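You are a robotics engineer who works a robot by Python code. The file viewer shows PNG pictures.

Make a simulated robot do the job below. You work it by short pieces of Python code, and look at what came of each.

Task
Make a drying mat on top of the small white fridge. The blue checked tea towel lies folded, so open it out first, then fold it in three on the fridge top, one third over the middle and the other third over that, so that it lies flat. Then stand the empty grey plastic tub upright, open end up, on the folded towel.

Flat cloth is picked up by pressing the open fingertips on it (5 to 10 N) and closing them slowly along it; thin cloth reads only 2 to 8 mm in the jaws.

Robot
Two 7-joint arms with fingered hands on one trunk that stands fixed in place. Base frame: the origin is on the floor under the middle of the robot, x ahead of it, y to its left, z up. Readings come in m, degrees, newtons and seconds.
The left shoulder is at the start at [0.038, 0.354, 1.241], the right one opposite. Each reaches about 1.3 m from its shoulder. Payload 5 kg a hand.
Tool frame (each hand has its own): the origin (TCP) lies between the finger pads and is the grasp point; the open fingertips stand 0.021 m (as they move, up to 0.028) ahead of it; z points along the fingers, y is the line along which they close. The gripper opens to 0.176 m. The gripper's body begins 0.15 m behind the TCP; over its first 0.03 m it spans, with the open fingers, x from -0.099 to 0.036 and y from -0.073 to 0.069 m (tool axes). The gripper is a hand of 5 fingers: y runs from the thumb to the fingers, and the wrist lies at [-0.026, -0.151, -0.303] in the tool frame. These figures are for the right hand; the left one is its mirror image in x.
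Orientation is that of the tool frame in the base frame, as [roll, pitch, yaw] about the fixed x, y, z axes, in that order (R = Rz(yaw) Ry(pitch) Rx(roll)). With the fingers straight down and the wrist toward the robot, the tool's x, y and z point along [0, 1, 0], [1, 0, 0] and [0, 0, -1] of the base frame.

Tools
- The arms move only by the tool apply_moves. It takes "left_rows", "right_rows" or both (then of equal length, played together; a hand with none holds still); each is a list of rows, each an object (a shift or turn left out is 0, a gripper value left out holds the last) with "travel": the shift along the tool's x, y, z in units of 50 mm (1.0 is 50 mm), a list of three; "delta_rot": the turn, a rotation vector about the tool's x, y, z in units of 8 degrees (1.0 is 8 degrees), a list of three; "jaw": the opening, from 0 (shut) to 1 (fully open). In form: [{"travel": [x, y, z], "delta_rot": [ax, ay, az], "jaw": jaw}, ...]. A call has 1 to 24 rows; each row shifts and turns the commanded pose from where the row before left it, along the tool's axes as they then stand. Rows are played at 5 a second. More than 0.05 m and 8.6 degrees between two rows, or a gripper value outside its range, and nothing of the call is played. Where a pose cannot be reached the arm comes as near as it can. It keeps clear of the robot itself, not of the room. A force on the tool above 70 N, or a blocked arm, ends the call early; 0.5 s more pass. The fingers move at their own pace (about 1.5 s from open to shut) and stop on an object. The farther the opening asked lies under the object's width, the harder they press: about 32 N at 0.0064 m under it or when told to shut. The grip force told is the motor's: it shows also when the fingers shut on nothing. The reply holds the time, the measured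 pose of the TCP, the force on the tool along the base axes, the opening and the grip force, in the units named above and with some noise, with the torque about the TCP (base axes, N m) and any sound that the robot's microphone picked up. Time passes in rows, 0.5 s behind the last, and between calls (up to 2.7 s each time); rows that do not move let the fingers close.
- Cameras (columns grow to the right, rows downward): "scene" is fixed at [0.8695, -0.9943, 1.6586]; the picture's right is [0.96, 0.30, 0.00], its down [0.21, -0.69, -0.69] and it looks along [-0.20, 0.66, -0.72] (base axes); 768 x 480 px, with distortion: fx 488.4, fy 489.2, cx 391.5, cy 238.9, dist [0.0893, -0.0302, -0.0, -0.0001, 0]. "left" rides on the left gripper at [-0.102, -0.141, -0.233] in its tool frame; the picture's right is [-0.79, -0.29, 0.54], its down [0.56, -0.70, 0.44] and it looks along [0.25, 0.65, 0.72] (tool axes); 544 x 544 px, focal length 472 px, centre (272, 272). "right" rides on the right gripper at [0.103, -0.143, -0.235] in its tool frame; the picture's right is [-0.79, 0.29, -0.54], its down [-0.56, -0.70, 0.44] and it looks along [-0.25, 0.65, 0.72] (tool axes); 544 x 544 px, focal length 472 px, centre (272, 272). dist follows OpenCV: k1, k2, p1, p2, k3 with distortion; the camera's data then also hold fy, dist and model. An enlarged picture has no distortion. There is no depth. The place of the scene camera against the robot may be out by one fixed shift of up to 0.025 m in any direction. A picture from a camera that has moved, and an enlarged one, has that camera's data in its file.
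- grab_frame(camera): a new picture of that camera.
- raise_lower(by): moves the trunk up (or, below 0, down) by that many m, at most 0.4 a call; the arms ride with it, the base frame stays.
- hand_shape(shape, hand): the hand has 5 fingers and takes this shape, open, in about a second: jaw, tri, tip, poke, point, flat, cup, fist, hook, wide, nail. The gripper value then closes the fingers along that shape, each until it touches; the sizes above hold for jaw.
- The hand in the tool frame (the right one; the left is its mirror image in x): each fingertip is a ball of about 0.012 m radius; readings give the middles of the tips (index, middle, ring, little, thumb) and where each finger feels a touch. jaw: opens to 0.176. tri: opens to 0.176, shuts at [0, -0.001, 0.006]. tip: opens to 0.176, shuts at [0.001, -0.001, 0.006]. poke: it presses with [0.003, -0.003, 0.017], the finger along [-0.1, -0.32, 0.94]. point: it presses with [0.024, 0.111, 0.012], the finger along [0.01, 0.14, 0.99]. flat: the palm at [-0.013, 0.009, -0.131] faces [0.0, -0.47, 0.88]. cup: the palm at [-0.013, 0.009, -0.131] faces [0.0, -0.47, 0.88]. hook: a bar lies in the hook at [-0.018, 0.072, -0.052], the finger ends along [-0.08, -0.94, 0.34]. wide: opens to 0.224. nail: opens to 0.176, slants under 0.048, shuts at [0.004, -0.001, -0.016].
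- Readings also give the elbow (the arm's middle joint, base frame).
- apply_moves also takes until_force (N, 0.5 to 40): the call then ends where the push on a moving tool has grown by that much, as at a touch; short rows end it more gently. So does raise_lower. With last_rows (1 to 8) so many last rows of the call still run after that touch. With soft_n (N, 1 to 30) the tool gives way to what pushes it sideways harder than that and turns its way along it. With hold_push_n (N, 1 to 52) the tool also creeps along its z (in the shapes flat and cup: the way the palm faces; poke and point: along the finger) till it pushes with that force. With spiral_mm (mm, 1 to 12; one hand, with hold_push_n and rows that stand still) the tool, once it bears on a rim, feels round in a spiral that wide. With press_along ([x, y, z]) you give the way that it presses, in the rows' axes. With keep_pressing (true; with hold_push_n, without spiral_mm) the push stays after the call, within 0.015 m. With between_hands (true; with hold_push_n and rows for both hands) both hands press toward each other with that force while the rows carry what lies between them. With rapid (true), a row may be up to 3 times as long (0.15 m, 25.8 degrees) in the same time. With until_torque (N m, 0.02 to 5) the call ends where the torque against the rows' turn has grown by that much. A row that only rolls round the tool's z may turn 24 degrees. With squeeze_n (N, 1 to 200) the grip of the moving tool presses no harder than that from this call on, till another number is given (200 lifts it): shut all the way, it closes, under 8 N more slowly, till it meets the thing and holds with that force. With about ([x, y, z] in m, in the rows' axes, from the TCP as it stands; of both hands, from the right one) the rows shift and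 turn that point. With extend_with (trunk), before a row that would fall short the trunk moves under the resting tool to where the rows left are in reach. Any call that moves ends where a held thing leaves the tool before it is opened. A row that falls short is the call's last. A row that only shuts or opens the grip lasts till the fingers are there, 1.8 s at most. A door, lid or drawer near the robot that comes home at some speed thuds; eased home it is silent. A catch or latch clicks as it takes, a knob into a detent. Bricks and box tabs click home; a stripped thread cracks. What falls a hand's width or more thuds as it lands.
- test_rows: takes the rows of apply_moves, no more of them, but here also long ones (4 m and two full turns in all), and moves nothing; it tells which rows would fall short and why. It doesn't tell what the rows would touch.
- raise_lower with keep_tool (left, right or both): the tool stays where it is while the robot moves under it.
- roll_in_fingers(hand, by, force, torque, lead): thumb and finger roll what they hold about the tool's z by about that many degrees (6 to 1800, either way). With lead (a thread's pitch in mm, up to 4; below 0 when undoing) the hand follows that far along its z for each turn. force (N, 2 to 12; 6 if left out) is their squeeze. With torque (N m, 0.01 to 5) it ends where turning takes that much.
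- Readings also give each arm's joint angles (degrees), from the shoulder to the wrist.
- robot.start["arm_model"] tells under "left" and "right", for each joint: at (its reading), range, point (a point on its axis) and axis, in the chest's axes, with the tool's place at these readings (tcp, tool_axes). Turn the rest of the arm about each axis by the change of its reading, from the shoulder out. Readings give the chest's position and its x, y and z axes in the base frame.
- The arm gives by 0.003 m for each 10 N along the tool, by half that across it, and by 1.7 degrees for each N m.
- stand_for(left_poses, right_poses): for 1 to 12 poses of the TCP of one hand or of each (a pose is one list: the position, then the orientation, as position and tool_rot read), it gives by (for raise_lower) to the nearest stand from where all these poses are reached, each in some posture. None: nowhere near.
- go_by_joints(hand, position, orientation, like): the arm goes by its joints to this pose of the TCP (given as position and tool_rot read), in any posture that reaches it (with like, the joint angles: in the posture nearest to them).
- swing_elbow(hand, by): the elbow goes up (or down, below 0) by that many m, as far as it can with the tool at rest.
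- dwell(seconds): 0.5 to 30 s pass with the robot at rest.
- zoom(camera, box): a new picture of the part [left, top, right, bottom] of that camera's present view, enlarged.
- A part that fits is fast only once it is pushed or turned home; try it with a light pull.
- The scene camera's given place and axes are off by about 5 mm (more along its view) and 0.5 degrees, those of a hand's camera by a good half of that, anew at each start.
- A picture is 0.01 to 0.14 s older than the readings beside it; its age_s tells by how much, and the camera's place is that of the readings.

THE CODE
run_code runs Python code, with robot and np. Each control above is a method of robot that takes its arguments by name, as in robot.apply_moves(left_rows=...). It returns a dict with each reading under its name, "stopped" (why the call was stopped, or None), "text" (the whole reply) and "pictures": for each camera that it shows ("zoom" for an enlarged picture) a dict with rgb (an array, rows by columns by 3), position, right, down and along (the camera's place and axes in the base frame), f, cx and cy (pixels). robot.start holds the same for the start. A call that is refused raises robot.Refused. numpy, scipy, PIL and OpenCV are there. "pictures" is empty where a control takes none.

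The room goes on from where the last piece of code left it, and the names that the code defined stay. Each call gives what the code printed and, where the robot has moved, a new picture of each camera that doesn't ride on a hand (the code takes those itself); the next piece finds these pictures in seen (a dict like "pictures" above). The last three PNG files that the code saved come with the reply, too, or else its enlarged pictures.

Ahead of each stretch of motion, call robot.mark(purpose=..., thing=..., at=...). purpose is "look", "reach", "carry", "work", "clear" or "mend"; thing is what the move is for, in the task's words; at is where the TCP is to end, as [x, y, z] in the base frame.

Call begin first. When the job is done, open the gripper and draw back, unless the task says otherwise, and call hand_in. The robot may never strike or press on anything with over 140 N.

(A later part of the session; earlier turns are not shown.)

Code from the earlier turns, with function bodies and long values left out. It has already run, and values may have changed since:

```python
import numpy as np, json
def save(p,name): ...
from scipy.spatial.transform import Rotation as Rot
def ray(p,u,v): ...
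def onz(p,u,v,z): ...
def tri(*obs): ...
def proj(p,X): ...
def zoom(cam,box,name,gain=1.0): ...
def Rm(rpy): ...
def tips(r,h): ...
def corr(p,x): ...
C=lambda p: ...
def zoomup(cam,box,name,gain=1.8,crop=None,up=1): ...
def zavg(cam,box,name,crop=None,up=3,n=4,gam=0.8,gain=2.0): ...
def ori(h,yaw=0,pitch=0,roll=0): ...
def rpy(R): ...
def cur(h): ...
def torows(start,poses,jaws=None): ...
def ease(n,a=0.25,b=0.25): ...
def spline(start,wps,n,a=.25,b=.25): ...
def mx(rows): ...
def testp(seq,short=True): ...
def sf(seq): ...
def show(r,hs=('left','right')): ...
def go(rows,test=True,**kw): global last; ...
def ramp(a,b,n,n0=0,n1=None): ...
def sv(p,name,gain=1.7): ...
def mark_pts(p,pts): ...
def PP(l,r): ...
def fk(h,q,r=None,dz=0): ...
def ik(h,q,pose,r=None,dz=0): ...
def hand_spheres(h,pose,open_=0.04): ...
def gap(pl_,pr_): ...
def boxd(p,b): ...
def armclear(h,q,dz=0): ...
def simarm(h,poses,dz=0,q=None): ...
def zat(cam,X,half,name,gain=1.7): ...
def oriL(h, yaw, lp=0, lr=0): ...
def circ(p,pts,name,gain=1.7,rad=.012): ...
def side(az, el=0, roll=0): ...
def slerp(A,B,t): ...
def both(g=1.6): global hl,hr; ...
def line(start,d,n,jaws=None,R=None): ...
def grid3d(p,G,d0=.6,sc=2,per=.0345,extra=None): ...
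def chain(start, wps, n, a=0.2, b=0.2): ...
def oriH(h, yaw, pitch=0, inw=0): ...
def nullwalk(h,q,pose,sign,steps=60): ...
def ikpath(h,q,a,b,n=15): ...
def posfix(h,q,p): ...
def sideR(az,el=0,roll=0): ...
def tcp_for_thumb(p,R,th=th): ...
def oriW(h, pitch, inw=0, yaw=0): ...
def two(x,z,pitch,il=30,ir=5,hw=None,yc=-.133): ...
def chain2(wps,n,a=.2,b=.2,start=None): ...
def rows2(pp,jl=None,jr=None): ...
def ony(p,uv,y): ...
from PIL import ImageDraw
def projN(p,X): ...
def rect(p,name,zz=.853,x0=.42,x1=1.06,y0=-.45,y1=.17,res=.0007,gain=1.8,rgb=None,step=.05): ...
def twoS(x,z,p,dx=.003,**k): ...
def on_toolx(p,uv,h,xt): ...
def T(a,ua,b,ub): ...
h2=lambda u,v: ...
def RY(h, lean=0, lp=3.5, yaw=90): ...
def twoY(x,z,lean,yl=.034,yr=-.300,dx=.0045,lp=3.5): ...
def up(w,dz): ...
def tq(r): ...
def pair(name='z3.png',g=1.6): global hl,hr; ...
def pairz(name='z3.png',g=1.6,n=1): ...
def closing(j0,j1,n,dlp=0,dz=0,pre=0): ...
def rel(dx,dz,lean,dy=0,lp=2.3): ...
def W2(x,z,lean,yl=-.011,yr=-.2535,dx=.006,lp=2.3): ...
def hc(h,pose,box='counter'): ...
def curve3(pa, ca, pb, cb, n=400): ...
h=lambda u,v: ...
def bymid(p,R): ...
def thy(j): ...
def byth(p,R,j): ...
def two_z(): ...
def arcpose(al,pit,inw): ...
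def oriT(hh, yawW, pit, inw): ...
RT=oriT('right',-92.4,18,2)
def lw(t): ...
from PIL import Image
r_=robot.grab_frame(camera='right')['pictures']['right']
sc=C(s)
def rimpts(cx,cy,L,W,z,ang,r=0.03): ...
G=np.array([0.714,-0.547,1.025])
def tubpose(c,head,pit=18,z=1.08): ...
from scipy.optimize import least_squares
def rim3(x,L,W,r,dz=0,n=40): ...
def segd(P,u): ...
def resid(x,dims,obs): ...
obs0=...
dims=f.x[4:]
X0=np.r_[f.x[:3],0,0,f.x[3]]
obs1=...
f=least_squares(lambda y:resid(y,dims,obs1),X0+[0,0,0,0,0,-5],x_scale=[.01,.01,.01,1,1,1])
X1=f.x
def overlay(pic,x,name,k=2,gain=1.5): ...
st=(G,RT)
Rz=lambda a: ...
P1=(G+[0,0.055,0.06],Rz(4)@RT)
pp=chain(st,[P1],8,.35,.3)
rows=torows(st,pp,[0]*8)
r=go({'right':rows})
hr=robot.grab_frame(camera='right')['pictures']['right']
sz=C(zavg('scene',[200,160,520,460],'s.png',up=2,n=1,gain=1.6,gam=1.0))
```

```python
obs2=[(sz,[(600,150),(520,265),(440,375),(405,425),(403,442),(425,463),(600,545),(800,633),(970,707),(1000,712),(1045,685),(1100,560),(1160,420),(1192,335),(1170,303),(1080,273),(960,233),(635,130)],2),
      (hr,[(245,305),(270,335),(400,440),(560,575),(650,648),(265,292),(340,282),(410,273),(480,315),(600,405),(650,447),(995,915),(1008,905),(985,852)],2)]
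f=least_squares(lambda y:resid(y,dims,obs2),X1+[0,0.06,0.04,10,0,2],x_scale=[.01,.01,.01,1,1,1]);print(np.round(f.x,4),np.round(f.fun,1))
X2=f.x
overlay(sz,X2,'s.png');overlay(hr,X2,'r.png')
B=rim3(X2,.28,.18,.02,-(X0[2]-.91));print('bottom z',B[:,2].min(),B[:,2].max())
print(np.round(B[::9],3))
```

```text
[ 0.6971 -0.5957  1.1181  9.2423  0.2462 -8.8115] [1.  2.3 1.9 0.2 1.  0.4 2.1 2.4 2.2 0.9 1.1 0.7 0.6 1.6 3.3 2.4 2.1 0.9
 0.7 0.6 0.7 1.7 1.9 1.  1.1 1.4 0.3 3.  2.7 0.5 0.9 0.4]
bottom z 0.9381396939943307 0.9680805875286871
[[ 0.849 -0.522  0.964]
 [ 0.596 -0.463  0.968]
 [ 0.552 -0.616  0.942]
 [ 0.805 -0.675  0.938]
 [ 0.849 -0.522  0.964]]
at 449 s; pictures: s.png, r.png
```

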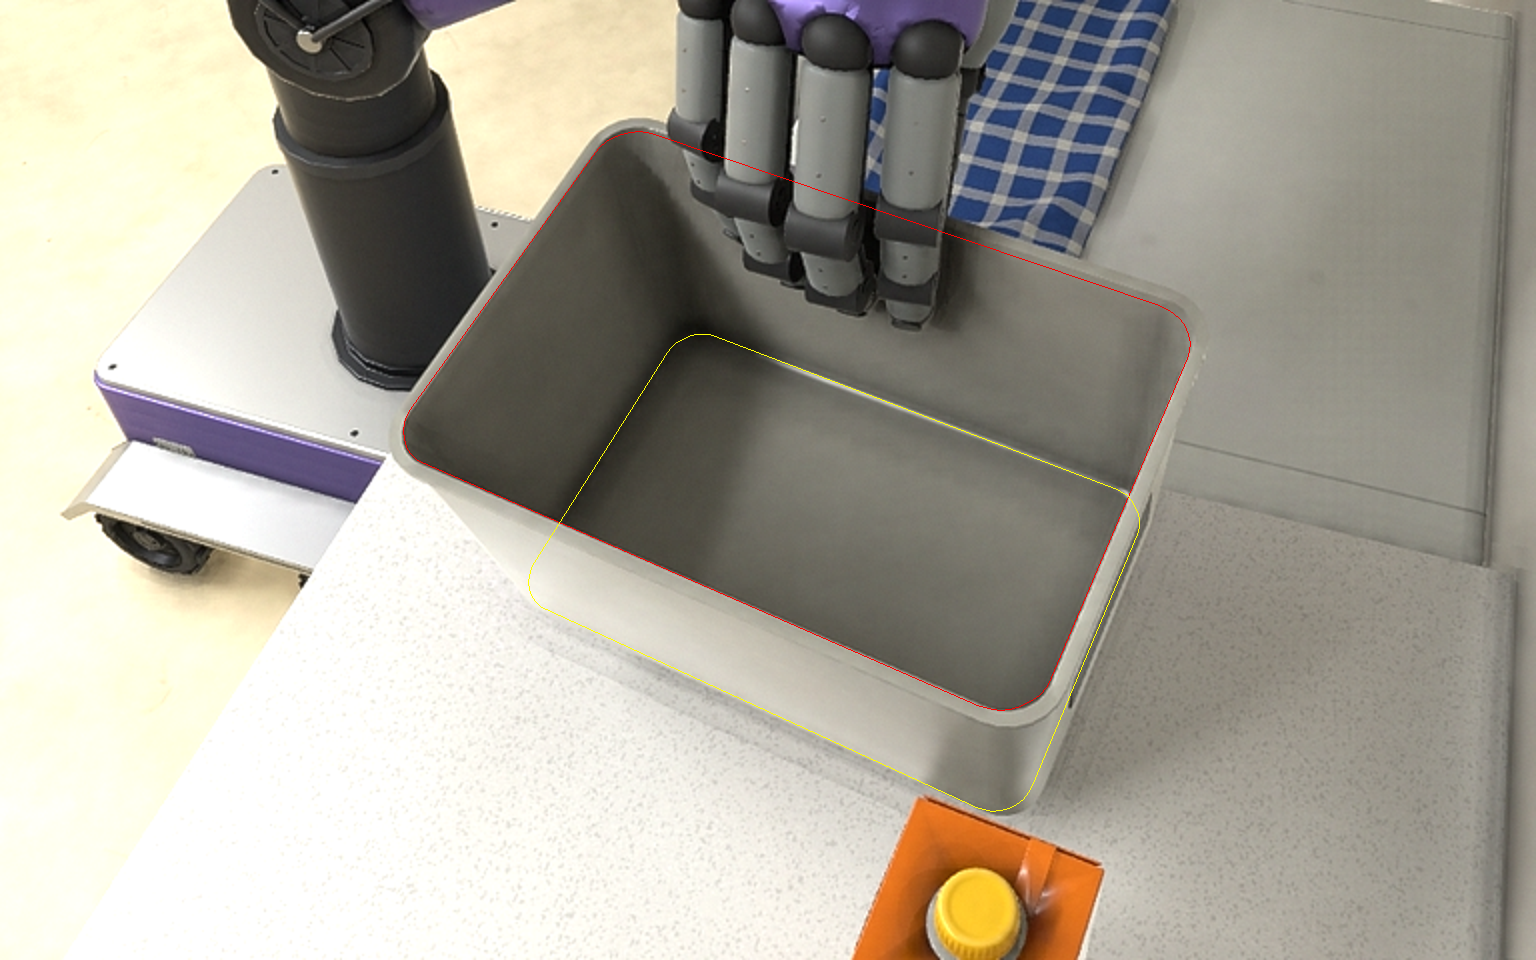

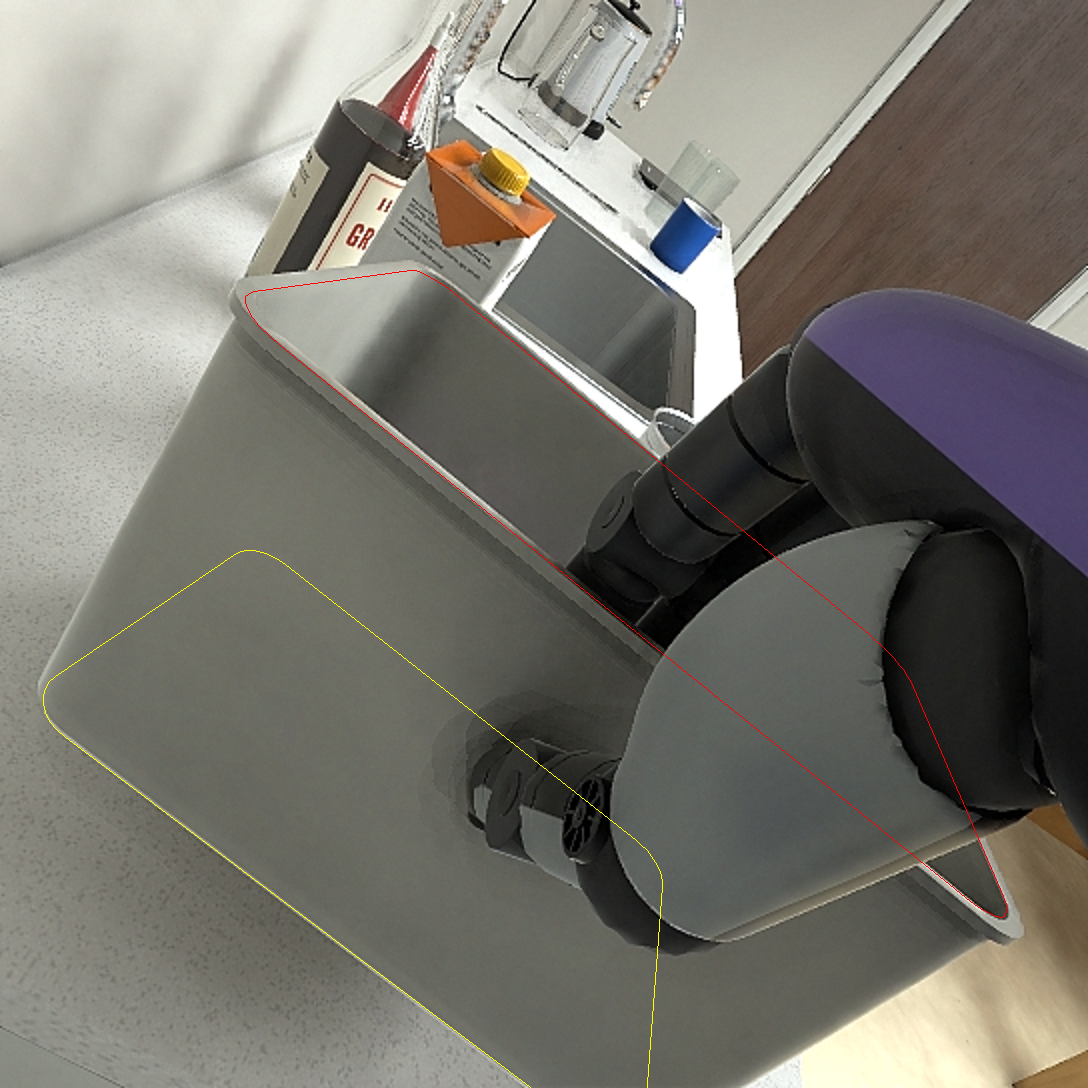

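```python
pc,Rc=cur('right')
Rt=Rot.from_euler('xyz',X2[3:6],degrees=True).as_matrix()
Rrel=Rc.T@Rt; prel=Rc.T@(X2[:3]-pc)
H=X0[2]-.91
def toolfor(c,yaw,zb,tilt=0):
    Rt_=Rot.from_euler('xyz',[tilt,0,yaw],degrees=True).as_matrix()
    R=Rt_@Rrel.T
    return (np.array([c[0],c[1],zb+H])-R@prel,R)
def tubof(pose):
    Rt_=pose[1]@Rrel;return np.r_[pose[0]+pose[1]@prel,Rot.from_matrix(Rt_).as_euler('xyz',degrees=True)]
wps=[toolfor((0.697,-0.50),4,0.965,5),toolfor((0.692,-0.36),32,0.965,1),toolfor((0.682,-0.21),68,0.94,0),toolfor((0.675,-0.119),86.5,0.90,0)]
st=cur('right')
pp=chain(st,wps,22,.2,.25)
rows=torows(st,pp,[0]*22);print(mx(rows))
for p in pp[::2]+[pp[-1]]:
    x=tubof(p);B=rim3(x,.28,.18,.02,-H);over=B[B[:,1]<-0.44]
    print(np.round(p[0],3),np.round(x,2),'min z over counter',np.round(over[:,2].min(),3) if len(over) else None,'gap',round(gap(cur('left'),p),3))
print(robot.test_rows(right_rows=rows)['text'][:600])
fin=toolfor((0.675,-0.119),86.5,0.853,0)
print(np.round(fin[0],3),np.round(Rot.from_matrix(fin[1]).as_euler('xyz',degrees=True),1))
testp([{'right':w} for w in wps+[fin,(fin[0]+[0,0,.14],fin[1]),(fin[0]+[-.1,0,.16],fin[1])]])
q_=simarm('right',pp+[fin])
```

```text
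(np.float64(0.6), np.float64(0.74))
[ 0.714 -0.486  1.085] [ 0.7  -0.59  1.12  9.04  0.21 -8.2 ] min z over counter 0.939 gap 0.533
[ 0.708 -0.458  1.087] [ 0.7  -0.56  1.12  7.82  0.06 -4.51] min z over counter 0.946 gap 0.5
[ 0.694 -0.405  1.09 ] [ 0.7  -0.51  1.13  5.4  -0.02  2.79] min z over counter 0.956 gap 0.44
[ 0.675 -0.349  1.089] [ 0.7  -0.45  1.13  3.58 -0.22 13.94] min z over counter 0.961 gap 0.391
[ 0.652 -0.298  1.086] [ 0.69 -0.39  1.13  1.9  -0.17 25.63] min z over counter 0.963 gap 0.327
[ 0.632 -0.256  1.081] [ 0.69 -0.34  1.13  0.85 -0.04 37.36] min z over counter 0.962 gap 0.288
[ 0.614 -0.223  1.074] [ 0.69 -0.29  1.12  0.52 -0.08 49.15] min z over counter 0.956 gap 0.275
[ 0.598 -0.191  1.064] [ 0.68 -0.24  1.11  0.19 -0.05 60.95] min z over counter None gap 0.27
[ 0.586 -0.156  1.049] [ 0.68 -0.19  1.1   0.    0.   72.74] min z over counter None gap 0.252
[ 0.579 -0.128  1.03 ] [ 0.68 -0.15  1.08  0.    0.   81.32] min z over counter None gap 0.243
[ 0.576 -0.114  1.019] [ 0.68 -0.12  1.07  0.    0.   85.62] min z over counter None gap 0.24
[ 0.576 -0.111  1.016] [ 0.68 -0.12  1.07  0.    0.   86.5 ] min z over counter None gap 0.24
every row is in reach
right fingertips at the last pose, as now bent (base frame): [[0.588, -0.1, 1.017], [0.587, -0.129, 1.012], [0.588, -0.159, 1.02], [0.584, -0.185, 1.039], [0.565, -0.111, 1.008]]
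[ 0.576 -0.111  0.969] [153.3  -0.5  97.7]
right hand would fall short: row 7 (row 7: joint 4 at its end (1 is at the shoulder); short by 0.093 m and 0.0 degrees; the last pose is in reach with the trunk moved by 0.15 m; with extend_with the robot looks for a place from which the rows are in reach)
right q [  -2.   19.  -42.  132.  153.   67. -139.] err 0.0001 elbow [ 0.0301 -0.498   0.9976] {'tub': 0.0, 'counter': 0.15, 'wall': 0.204, 'carton': 0.223}
at 449 s; pictures: scene
```

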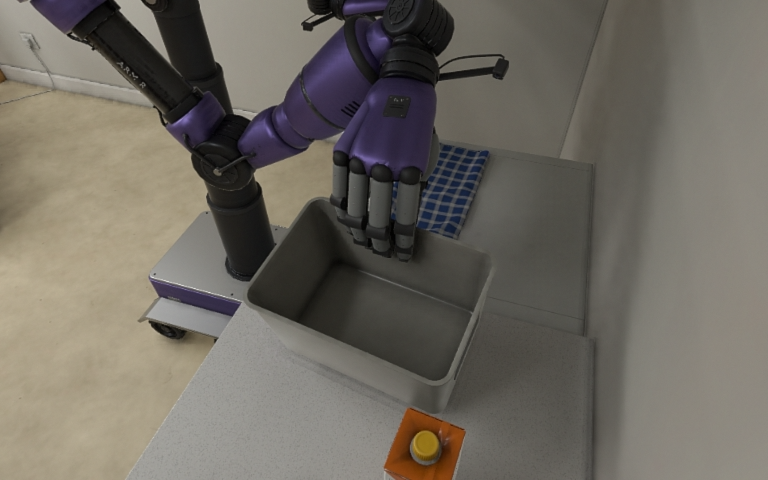

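```python
robot.mark(purpose='carry',thing='grey plastic tub onto the folded towel',at=[float(v) for v in fin[0]])
r=go({'right':rows})
print('\n'.join(l for l in r['text'].split('\n') if not l.startswith('left')))
hr=robot.grab_frame(camera='right')['pictures']['right']
hl=robot.grab_frame(camera='left')['pictures']['left']
sz=C(robot.zoom(camera='scene',box=[260,70,600,300])['pictures']['zoom'])
xp=tubof(cur('right'));print(np.round(xp,3))
overlay(sz,xp,'s.png');overlay(hr,xp,'r.png');overlay(hl,xp,'l.png')
```

```text
clock: 453.5
right_position: [0.5744, -0.1128, 1.0155]
right_tool_rot: [153.7, 0.2, 97.4]
right_contact_force: [-0.2, -0.8, -1.8]
right_ft_torque: [0.06, 0.17, 0.02]
right_grip_width: 0.0028
right_gripper_force: 30.2
right_shape: jaw
right_fingertips: [[0.0107, 0.0147, 0.0061], [-0.0187, 0.0068, 0.0077], [-0.0474, 0.0051, -0.0008], [-0.0734, 0.0096, -0.0204], [0.0022, -0.0116, 0.0029]]
right_touch: [[0.012, 0.0055, 0.0021], [-0.0161, -0.0026, 0.0041], [-0.0444, -0.0033, -0.0051], -, [-0.0004, -0.0025, 0.0083]]
right_joint angles: [3.6, 22.1, -46.2, 138.1, 154.1, 76.4, -137.0]
right_elbow: [0.0713, -0.5168, 1.0098]
right joints allow a turn about the tool's z of: [70.0, -10.0]
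trunk travel left (down, up): [-0.635, 0.166]
chest position: [0.0229, 0.0003, 1.477]
chest axes: [[0.9998, 0.0, -0.0194], [0.0, 1.0, 0.0001], [0.0194, -0.0001, 0.9998]]
stops so far: 1, the hardest at 119 N
[ 0.674 -0.121  1.066  0.282  0.724 86.176]
at 453 s; pictures: scene, s.png, r.png, l.png
```

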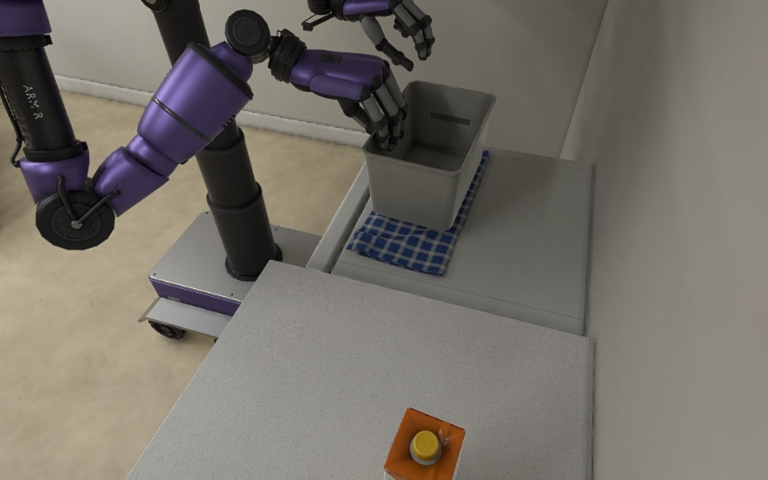

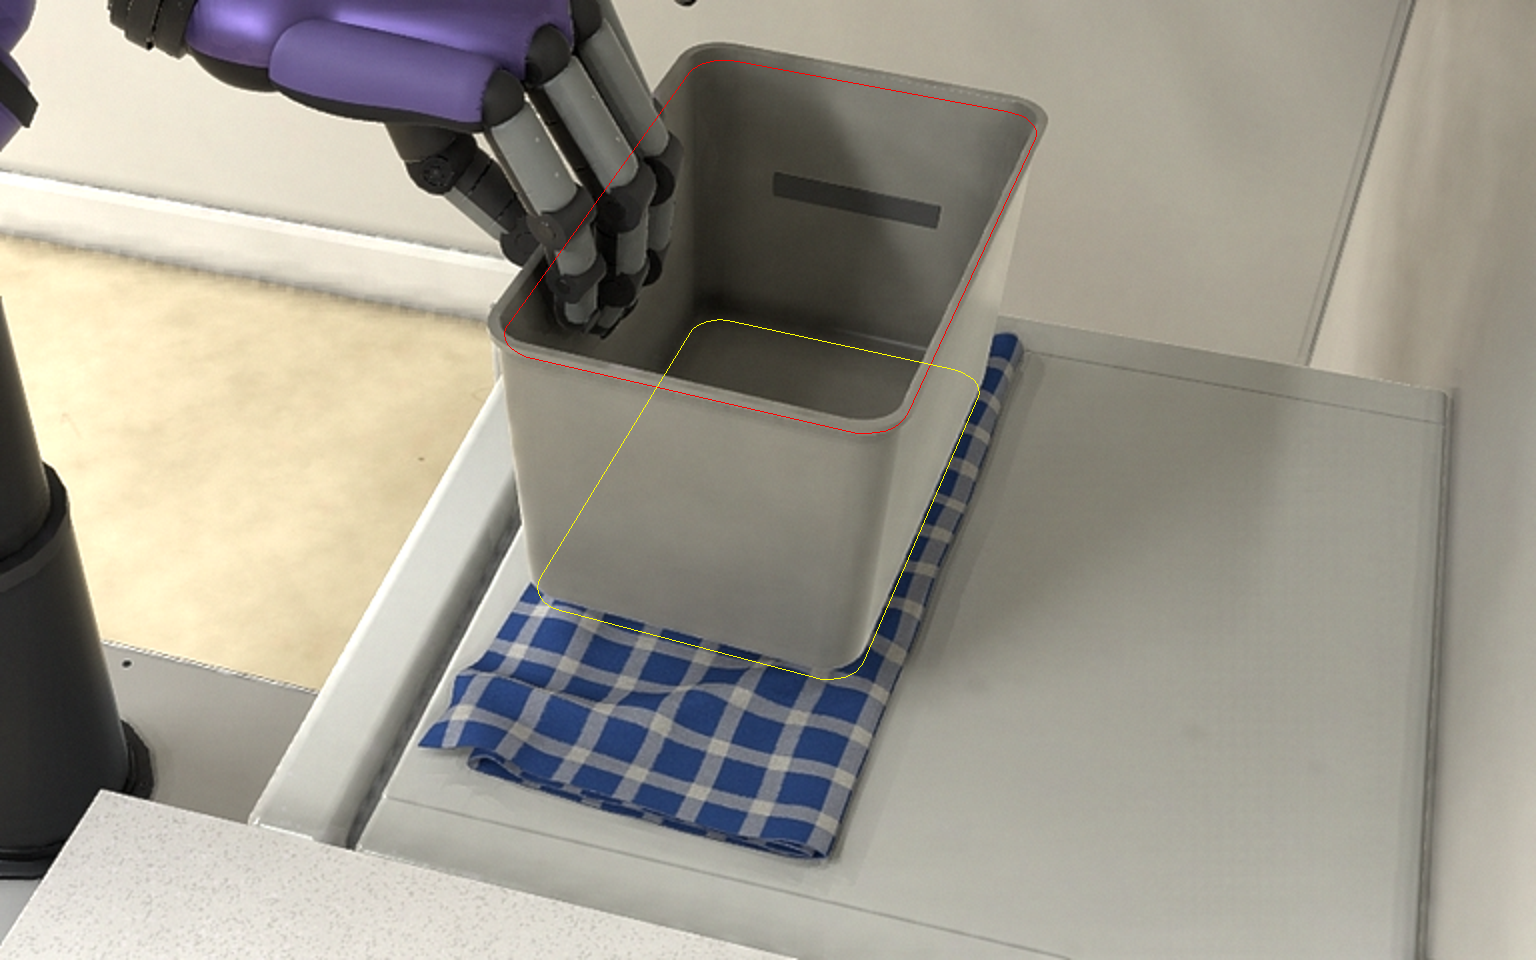

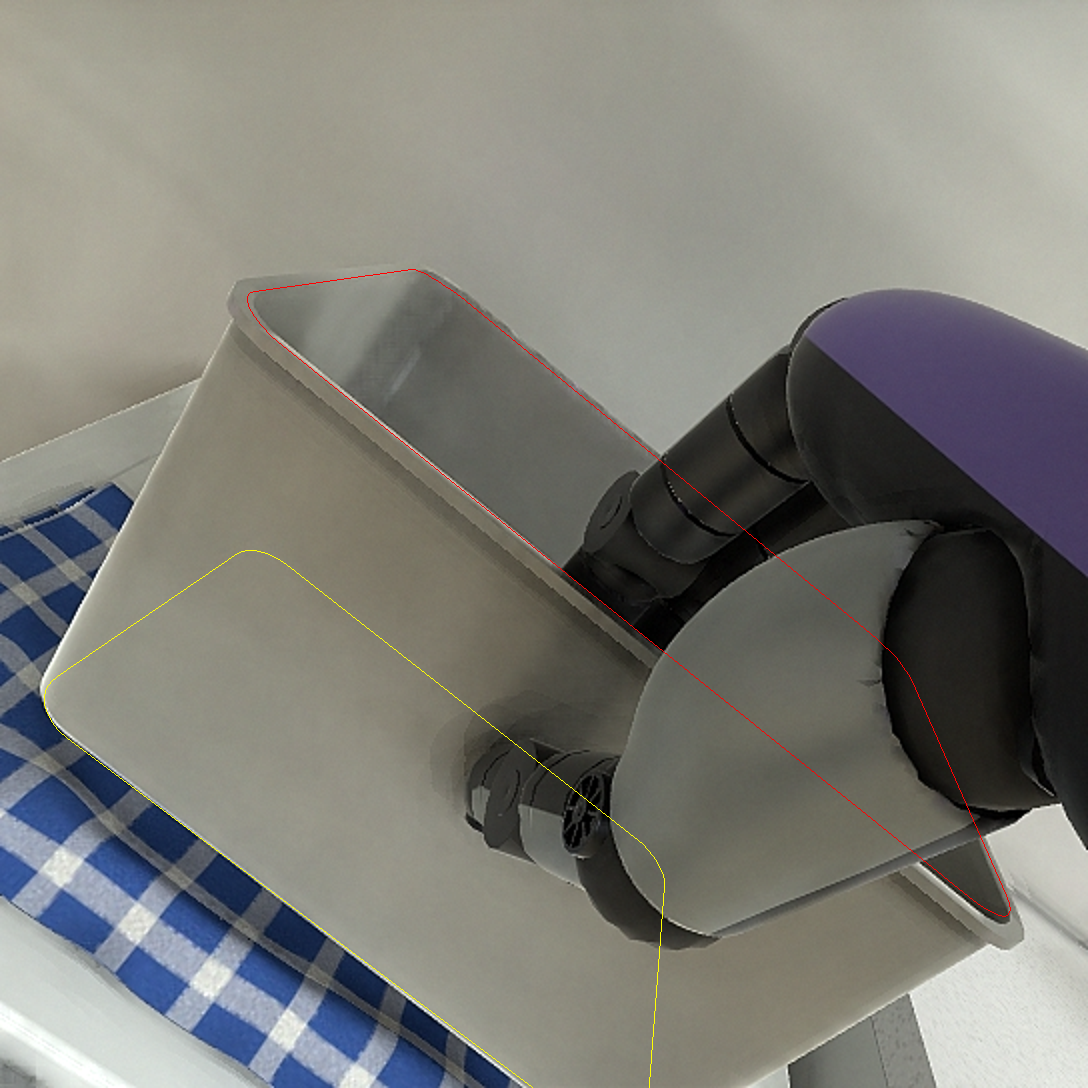

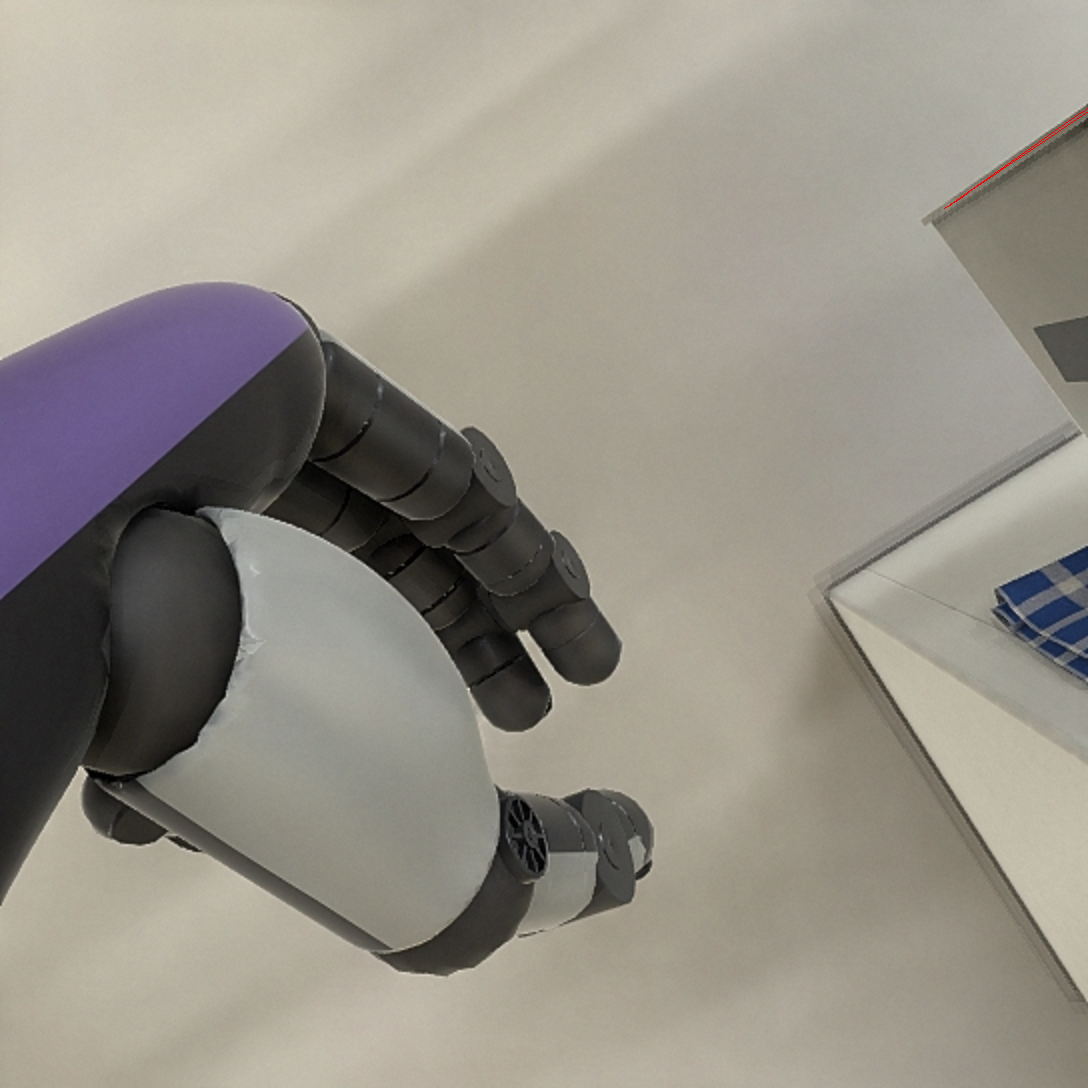

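```python
xf=xp.copy();xf[2]=0.856+H;xf[3:5]=0
overlay(sz,xf,'s.png');overlay(hr,xf,'r.png')
for nm,uv in [('near corner top flap',(420,745)),('near fold end',(470,765)),('far fold right end',(828,855)),('far fold left end',(1018,337)),('wrinkle near',(460,676)),('wrinkle mid',(620,700)),('wrinkle far',(760,668))]:
    print(nm,np.round(onz(sz,uv[0]/2,uv[1]/2,0.858),3))
for nm,uv in [('far fold left',(112,485)),('near edge',(0,895)),('near edge',(250,1088)),('near fold',(60,790)),('near fold',(440,1080))]:
    print(nm,np.round(onz(hr,uv[0]/2,uv[1]/2,0.86),3))
print(np.round(rim3(xf,.28,.18,.02,-H)[4::9],3))
```

```text
near corner top flap [ 0.54  -0.334  0.858]
near fold end [ 0.57  -0.34   0.858]
far fold right end [ 0.762 -0.345  0.858]
far fold left end [0.78  0.109 0.858]
wrinkle near [ 0.543 -0.28   0.858]
wrinkle mid [ 0.631 -0.273  0.858]
wrinkle far [ 0.696 -0.228  0.858]
far fold left [0.79  0.092 0.86 ]
near edge [ 0.557 -0.014  0.86 ]
near edge [ 0.548 -0.119  0.86 ]
near fold [ 0.605 -0.004  0.86 ]
near fold [ 0.593 -0.187  0.86 ]
[[ 0.599  0.019  0.856]
 [ 0.581 -0.249  0.856]
 [ 0.749 -0.26   0.856]
 [ 0.767  0.007  0.856]]
at 453 s; pictures: s.png, r.png
```

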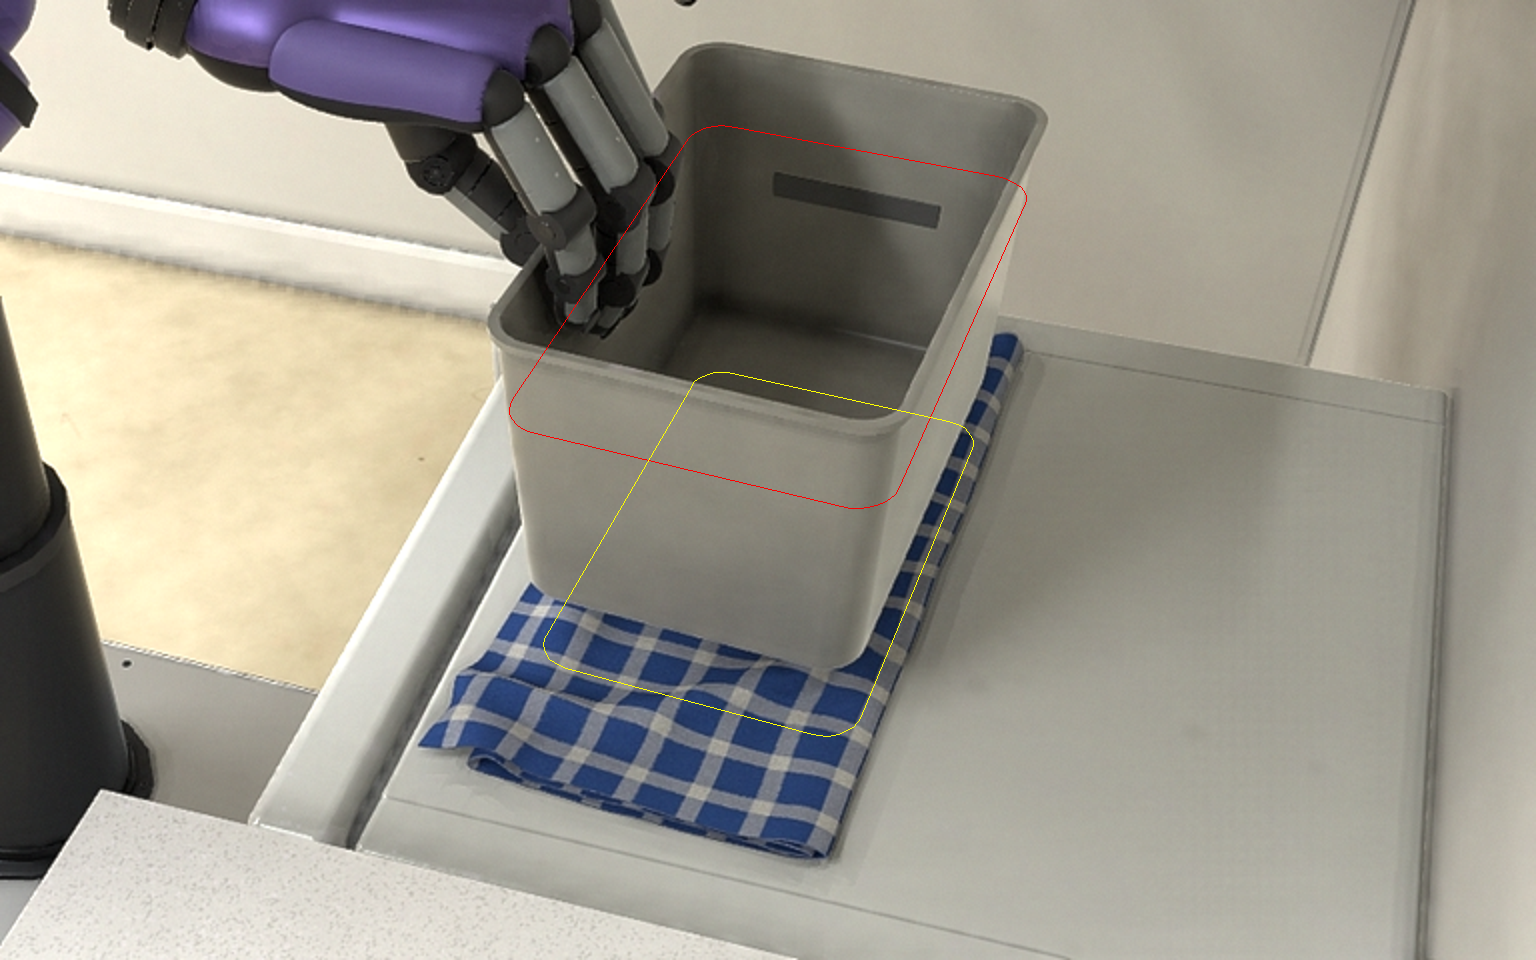

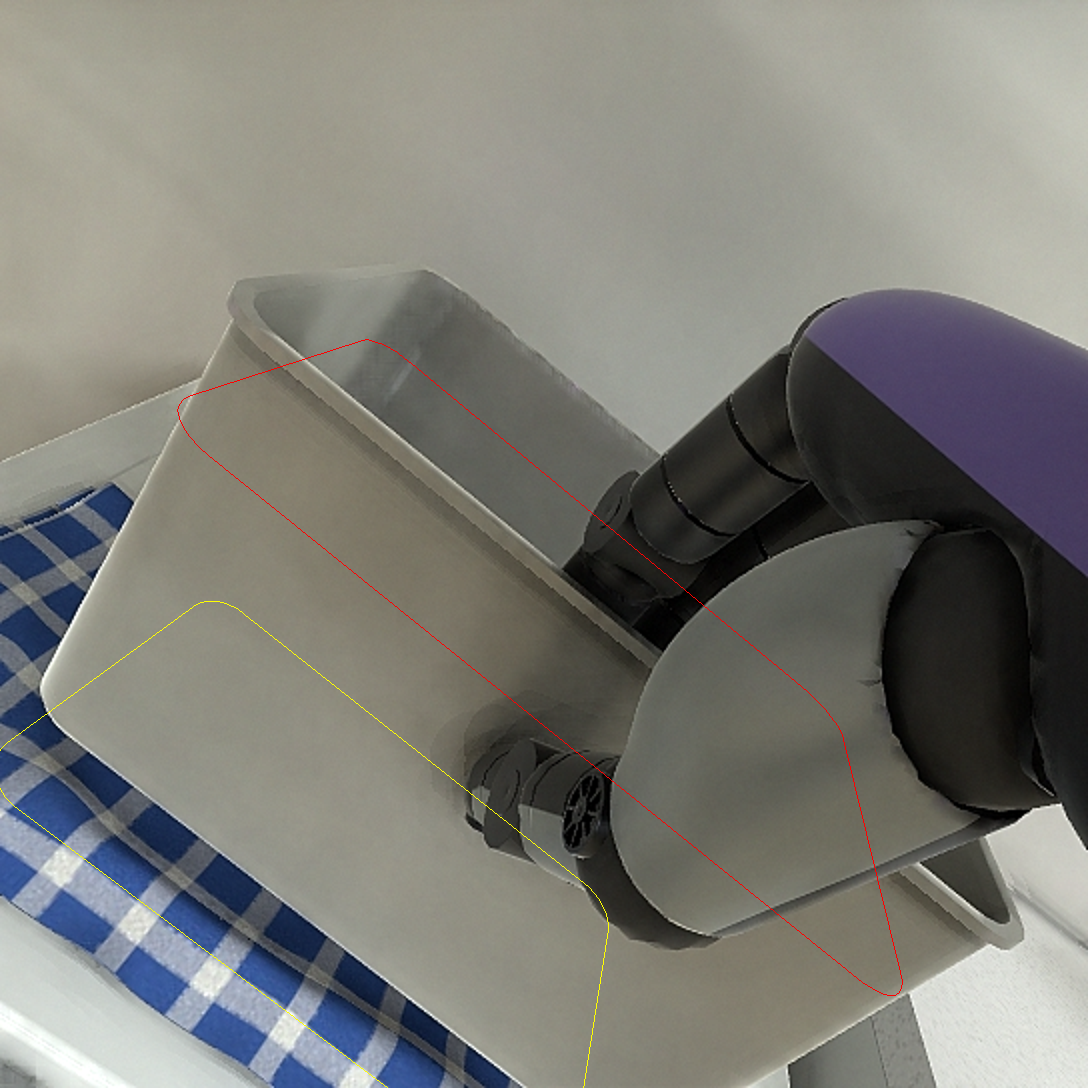

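```python
st=cur('right')
dz=[-.008,-.009,-.009,-.007,-.005,-.004,-.003,-.003,-.003,-.003]
ps=[(st[0]+[0.001*min(1,(i+1)/3),0,z],st[1]) for i,z in enumerate(np.cumsum(dz))]
rows=torows(st,ps,[0]*len(ps))
r=go({'right':rows},until_force=4)
print('\n'.join(l for l in r['text'].split('\n') if not l.startswith('left')))
hr=robot.grab_frame(camera='right')['pictures']['right']
sz=C(robot.zoom(camera='scene',box=[260,70,600,300])['pictures']['zoom'])
xp=tubof(cur('right'));print(np.round(xp,3),'bottom',xp[2]-H)
overlay(sz,xp,'s.png');overlay(hr,xp,'r.png')
```

```text
clock: 456.5
right_position: [0.5768, -0.1119, 0.9704]
right_tool_rot: [153.2, -0.2, 97.4]
right_contact_force: [-0.4, -0.3, -2.4]
right_ft_torque: [0.06, 0.17, 0.01]
right_grip_width: 0.0034
right_gripper_force: 29.8
right_shape: jaw
right_fingertips: [[0.0106, 0.0142, 0.006], [-0.0196, 0.006, 0.0066], [-0.0483, 0.0048, -0.0016], [-0.0734, 0.0096, -0.0204], [0.0006, -0.0117, 0.0028]]
right_touch: [[0.0122, 0.006, 0.0018], [-0.0179, -0.002, 0.0037], [-0.046, -0.0054, -0.0044], -, [-0.0007, -0.0028, 0.0074]]
right_joint angles: [1.0, 23.7, -46.8, 133.9, 151.0, 69.9, -132.6]
right_elbow: [0.0515, -0.5297, 1.0083]
right joints allow a turn about the tool's z of: [70.0, -10.0]
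trunk travel left (down, up): [-0.635, 0.166]
chest position: [0.0226, 0.0011, 1.4764]
chest axes: [[0.9998, 0.0, -0.0193], [0.0, 1.0, 0.0], [0.0193, 0.0, 0.9998]]
stops so far: 1, the hardest at 119 N
stopped in row 10 (right hand): the force on the tool changed by as much as was asked; the commanded pose now lies on the row's line, as far along as the tool got
[ 0.676 -0.12   1.021 -0.13   0.235 86.172] bottom 0.8542277762317486
at 456 s; pictures: scene, s.png, r.png
```

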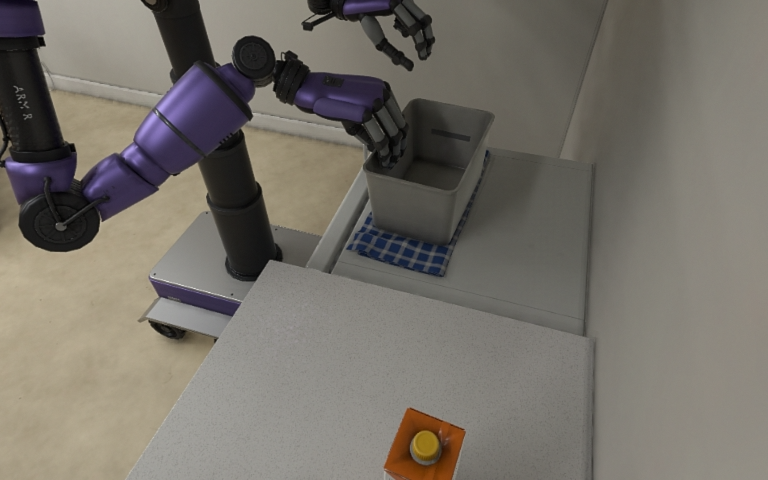

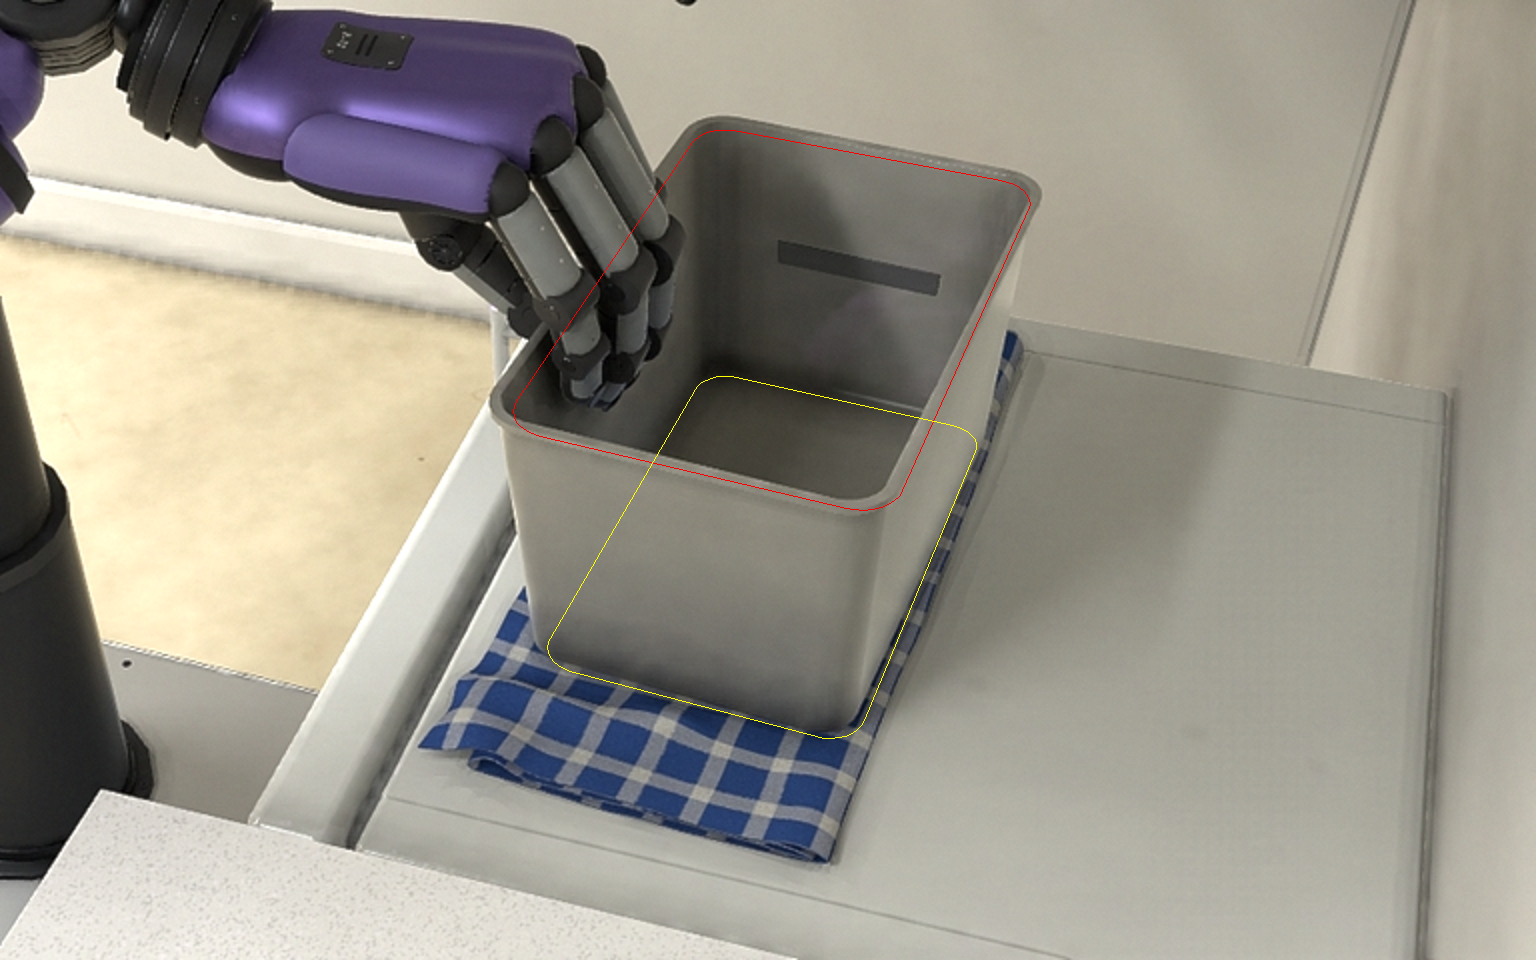

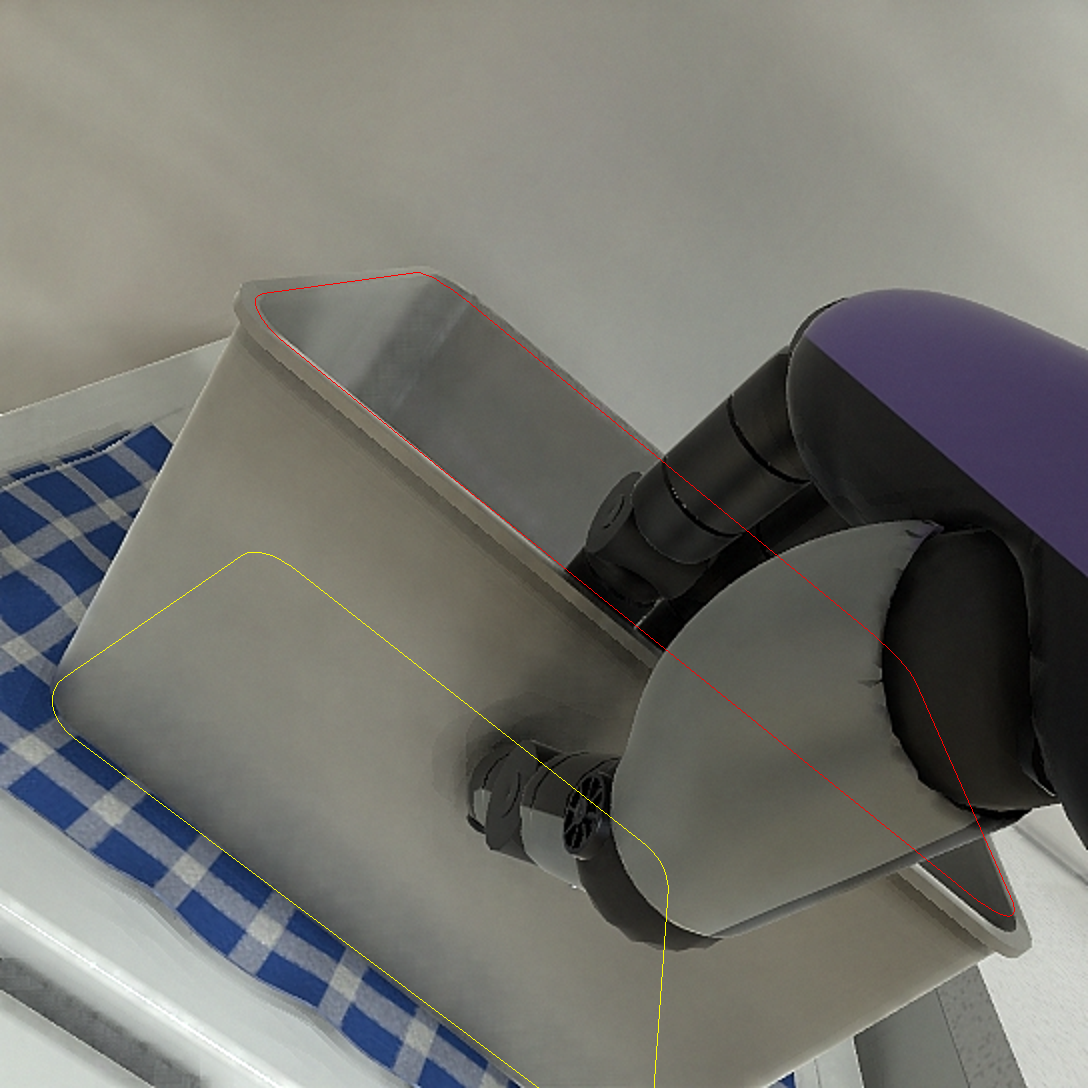

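```python
st=cur('right')
p0=st[0]+[0,0,-0.003]
for end,yw in [((0.53,-0.30,1.16),-15),((0.50,-0.36,1.16),-10),((0.50,-0.40,1.17),0),((0.55,-0.25,1.17),-20),((0.48,-0.42,1.15),-10)]:
    wp=[(p0+[0.003,-0.003,0.10],st[1]),(np.array(end),Rz(yw)@st[1])]
    pp=chain((p0,st[1]),wp,14,.25,.3)
    rows=torows(st,[(p0,st[1])]+pp)
    print(end,yw,mx(rows),robot.test_rows(right_rows=rows)['text'].split('\n')[0][:200])
    simarm('right',pp)
```

```text
(0.53, -0.3, 1.16) -15 (np.float64(0.75), np.float64(0.27)) right hand would fall short: row 9, 10, 11, 12, 13, 14, 15 (row 9: joint 4 at its end (1 is at the shoulder); short by 0.02 m and 1.0 degrees; the last pose is in reach with the trunk moved by -0.45 m
right q [  10.   23.  -29.  142.  163.   90. -141.] err 0.04 elbow [ 0.1332 -0.5305  1.0206] {'tub': 0.182, 'counter': 0.166, 'wall': 0.355, 'carton': 0.419}
(0.5, -0.36, 1.16) -10 (np.float64(0.93), np.float64(0.17)) right hand would fall short: row 8, 9, 10, 11, 12, 13, 14, 15 (row 8: joint 4 at its end (1 is at the shoulder); short by 0.016 m and 1.0 degrees; the last pose is in reach with the trunk moved by -0.
right q [  89.   70. -132.  141.  163.   72.  -69.] err 0.04 elbow [ 0.2211 -0.8124  1.4465] {'tub': -0.035, 'counter': 0.089, 'wall': 0.354, 'carton': 0.215}
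(0.5, -0.4, 1.17) 0 (np.float64(1.04), np.float64(0.0)) right hand would fall short: row 8, 9, 10, 11, 12, 13, 14, 15 (row 8: joint 4, 5 at its end (1 is at the shoulder); short by 0.033 m and 0.0 degrees; the last pose is in reach with the trunk moved by 
right q [-38. 145. -16. 142. 146.  62. -19.] err 0.04 elbow [ 0.302  -0.648   1.7699] {'tub': 0.048, 'counter': 0.179, 'wall': 0.365, 'carton': 0.264}
(0.55, -0.25, 1.17) -20 (np.float64(0.61), np.float64(0.39)) right hand would fall short: row 10, 11, 12, 13, 14 (row 10: joint 4 at its end (1 is at the shoulder); short by 0.02 m and 2.0 degrees; the last pose is in reach with the trunk moved by 0.15 m; with 
right q [  32.   29.  -55.  142.  162.  112. -120.] err 0.04 elbow [ 0.2822 -0.5666  1.1035] {'tub': 0.182, 'counter': 0.156, 'wall': 0.379, 'carton': 0.448}
(0.48, -0.42, 1.15) -10 (np.float64(1.11), np.float64(0.16)) right hand would fall short: row 8, 9, 10, 11, 12, 13, 14, 15 (row 8: joint 4 at its end (1 is at the shoulder); short by 0.03 m and 1.0 degrees; the last pose is in reach with the trunk moved by -0.5
right q [ 102.   85. -142.  142.  163.   58.  -75.] err 0.04 elbow [ 0.0943 -0.8484  1.4605] {'tub': -0.025, 'counter': 0.107, 'wall': 0.367, 'carton': 0.26}
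at 456 s; pictures: scene
```

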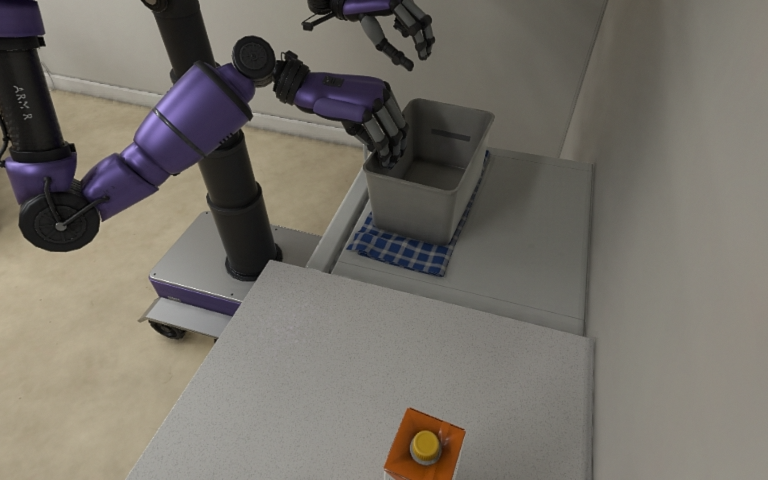

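```python
for end,yw in [((0.62,-0.36,1.13),-55),((0.64,-0.42,1.13),-65),((0.62,-0.42,1.12),-70),((0.60,-0.40,1.12),-60),((0.66,-0.45,1.14),-70)]:
    wp=[(p0+[0.004,-0.003,0.095],st[1]),(np.array([0.595,-0.2,1.12]),Rz(-22)@st[1]),(np.array(end),Rz(yw)@st[1])]
    pp=chain((p0,st[1]),wp,16,.25,.3)
    rows=torows(st,[(p0,st[1])]+pp)
    print(end,yw,mx(rows),robot.test_rows(right_rows=rows)['text'].split('\n')[0][:200])
    simarm('right',pp)
```

```text
(0.62, -0.36, 1.13) -55 (np.float64(0.68), np.float64(0.78)) every row is in reach
right q [  16.    9.  -32.  133.  128.  113. -134.] err 0.0 elbow [ 0.1887 -0.4141  1.0069] {'tub': 0.11, 'counter': 0.177, 'wall': 0.379, 'carton': 0.355}
(0.64, -0.42, 1.13) -65 (np.float64(0.79), np.float64(0.89)) every row is in reach
right q [  18.    8.  -26.  127.  126.  114. -133.] err 0.0001 elbow [ 0.2063 -0.4085  1.0127] {'tub': 0.07, 'counter': 0.164, 'wall': 0.363, 'carton': 0.301}
(0.62, -0.42, 1.12) -70 (np.float64(0.81), np.float64(0.94)) every row is in reach
right q [  16.    4.  -25.  126.  119.  114. -133.] err 0.0001 elbow [ 0.1908 -0.3761  1.0042] {'tub': 0.064, 'counter': 0.182, 'wall': 0.386, 'carton': 0.316}
(0.6, -0.4, 1.12) -60 (np.float64(0.75), np.float64(0.84)) every row is in reach
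right q [  13.   10.  -29.  134.  126.  114. -133.] err 0.0 elbow [ 0.1674 -0.4251  1.0015] {'tub': 0.074, 'counter': 0.192, 'wall': 0.395, 'carton': 0.335}
(0.66, -0.45, 1.14) -70 (np.float64(0.83), np.float64(0.96)) every row is in reach
right q [  21.    7.  -22.  123.  124.  114. -133.] err 0.0001 elbow [ 0.2304 -0.4019  1.0221] {'tub': 0.066, 'counter': 0.149, 'wall': 0.346, 'carton': 0.269}
at 456 s; pictures: scene
```

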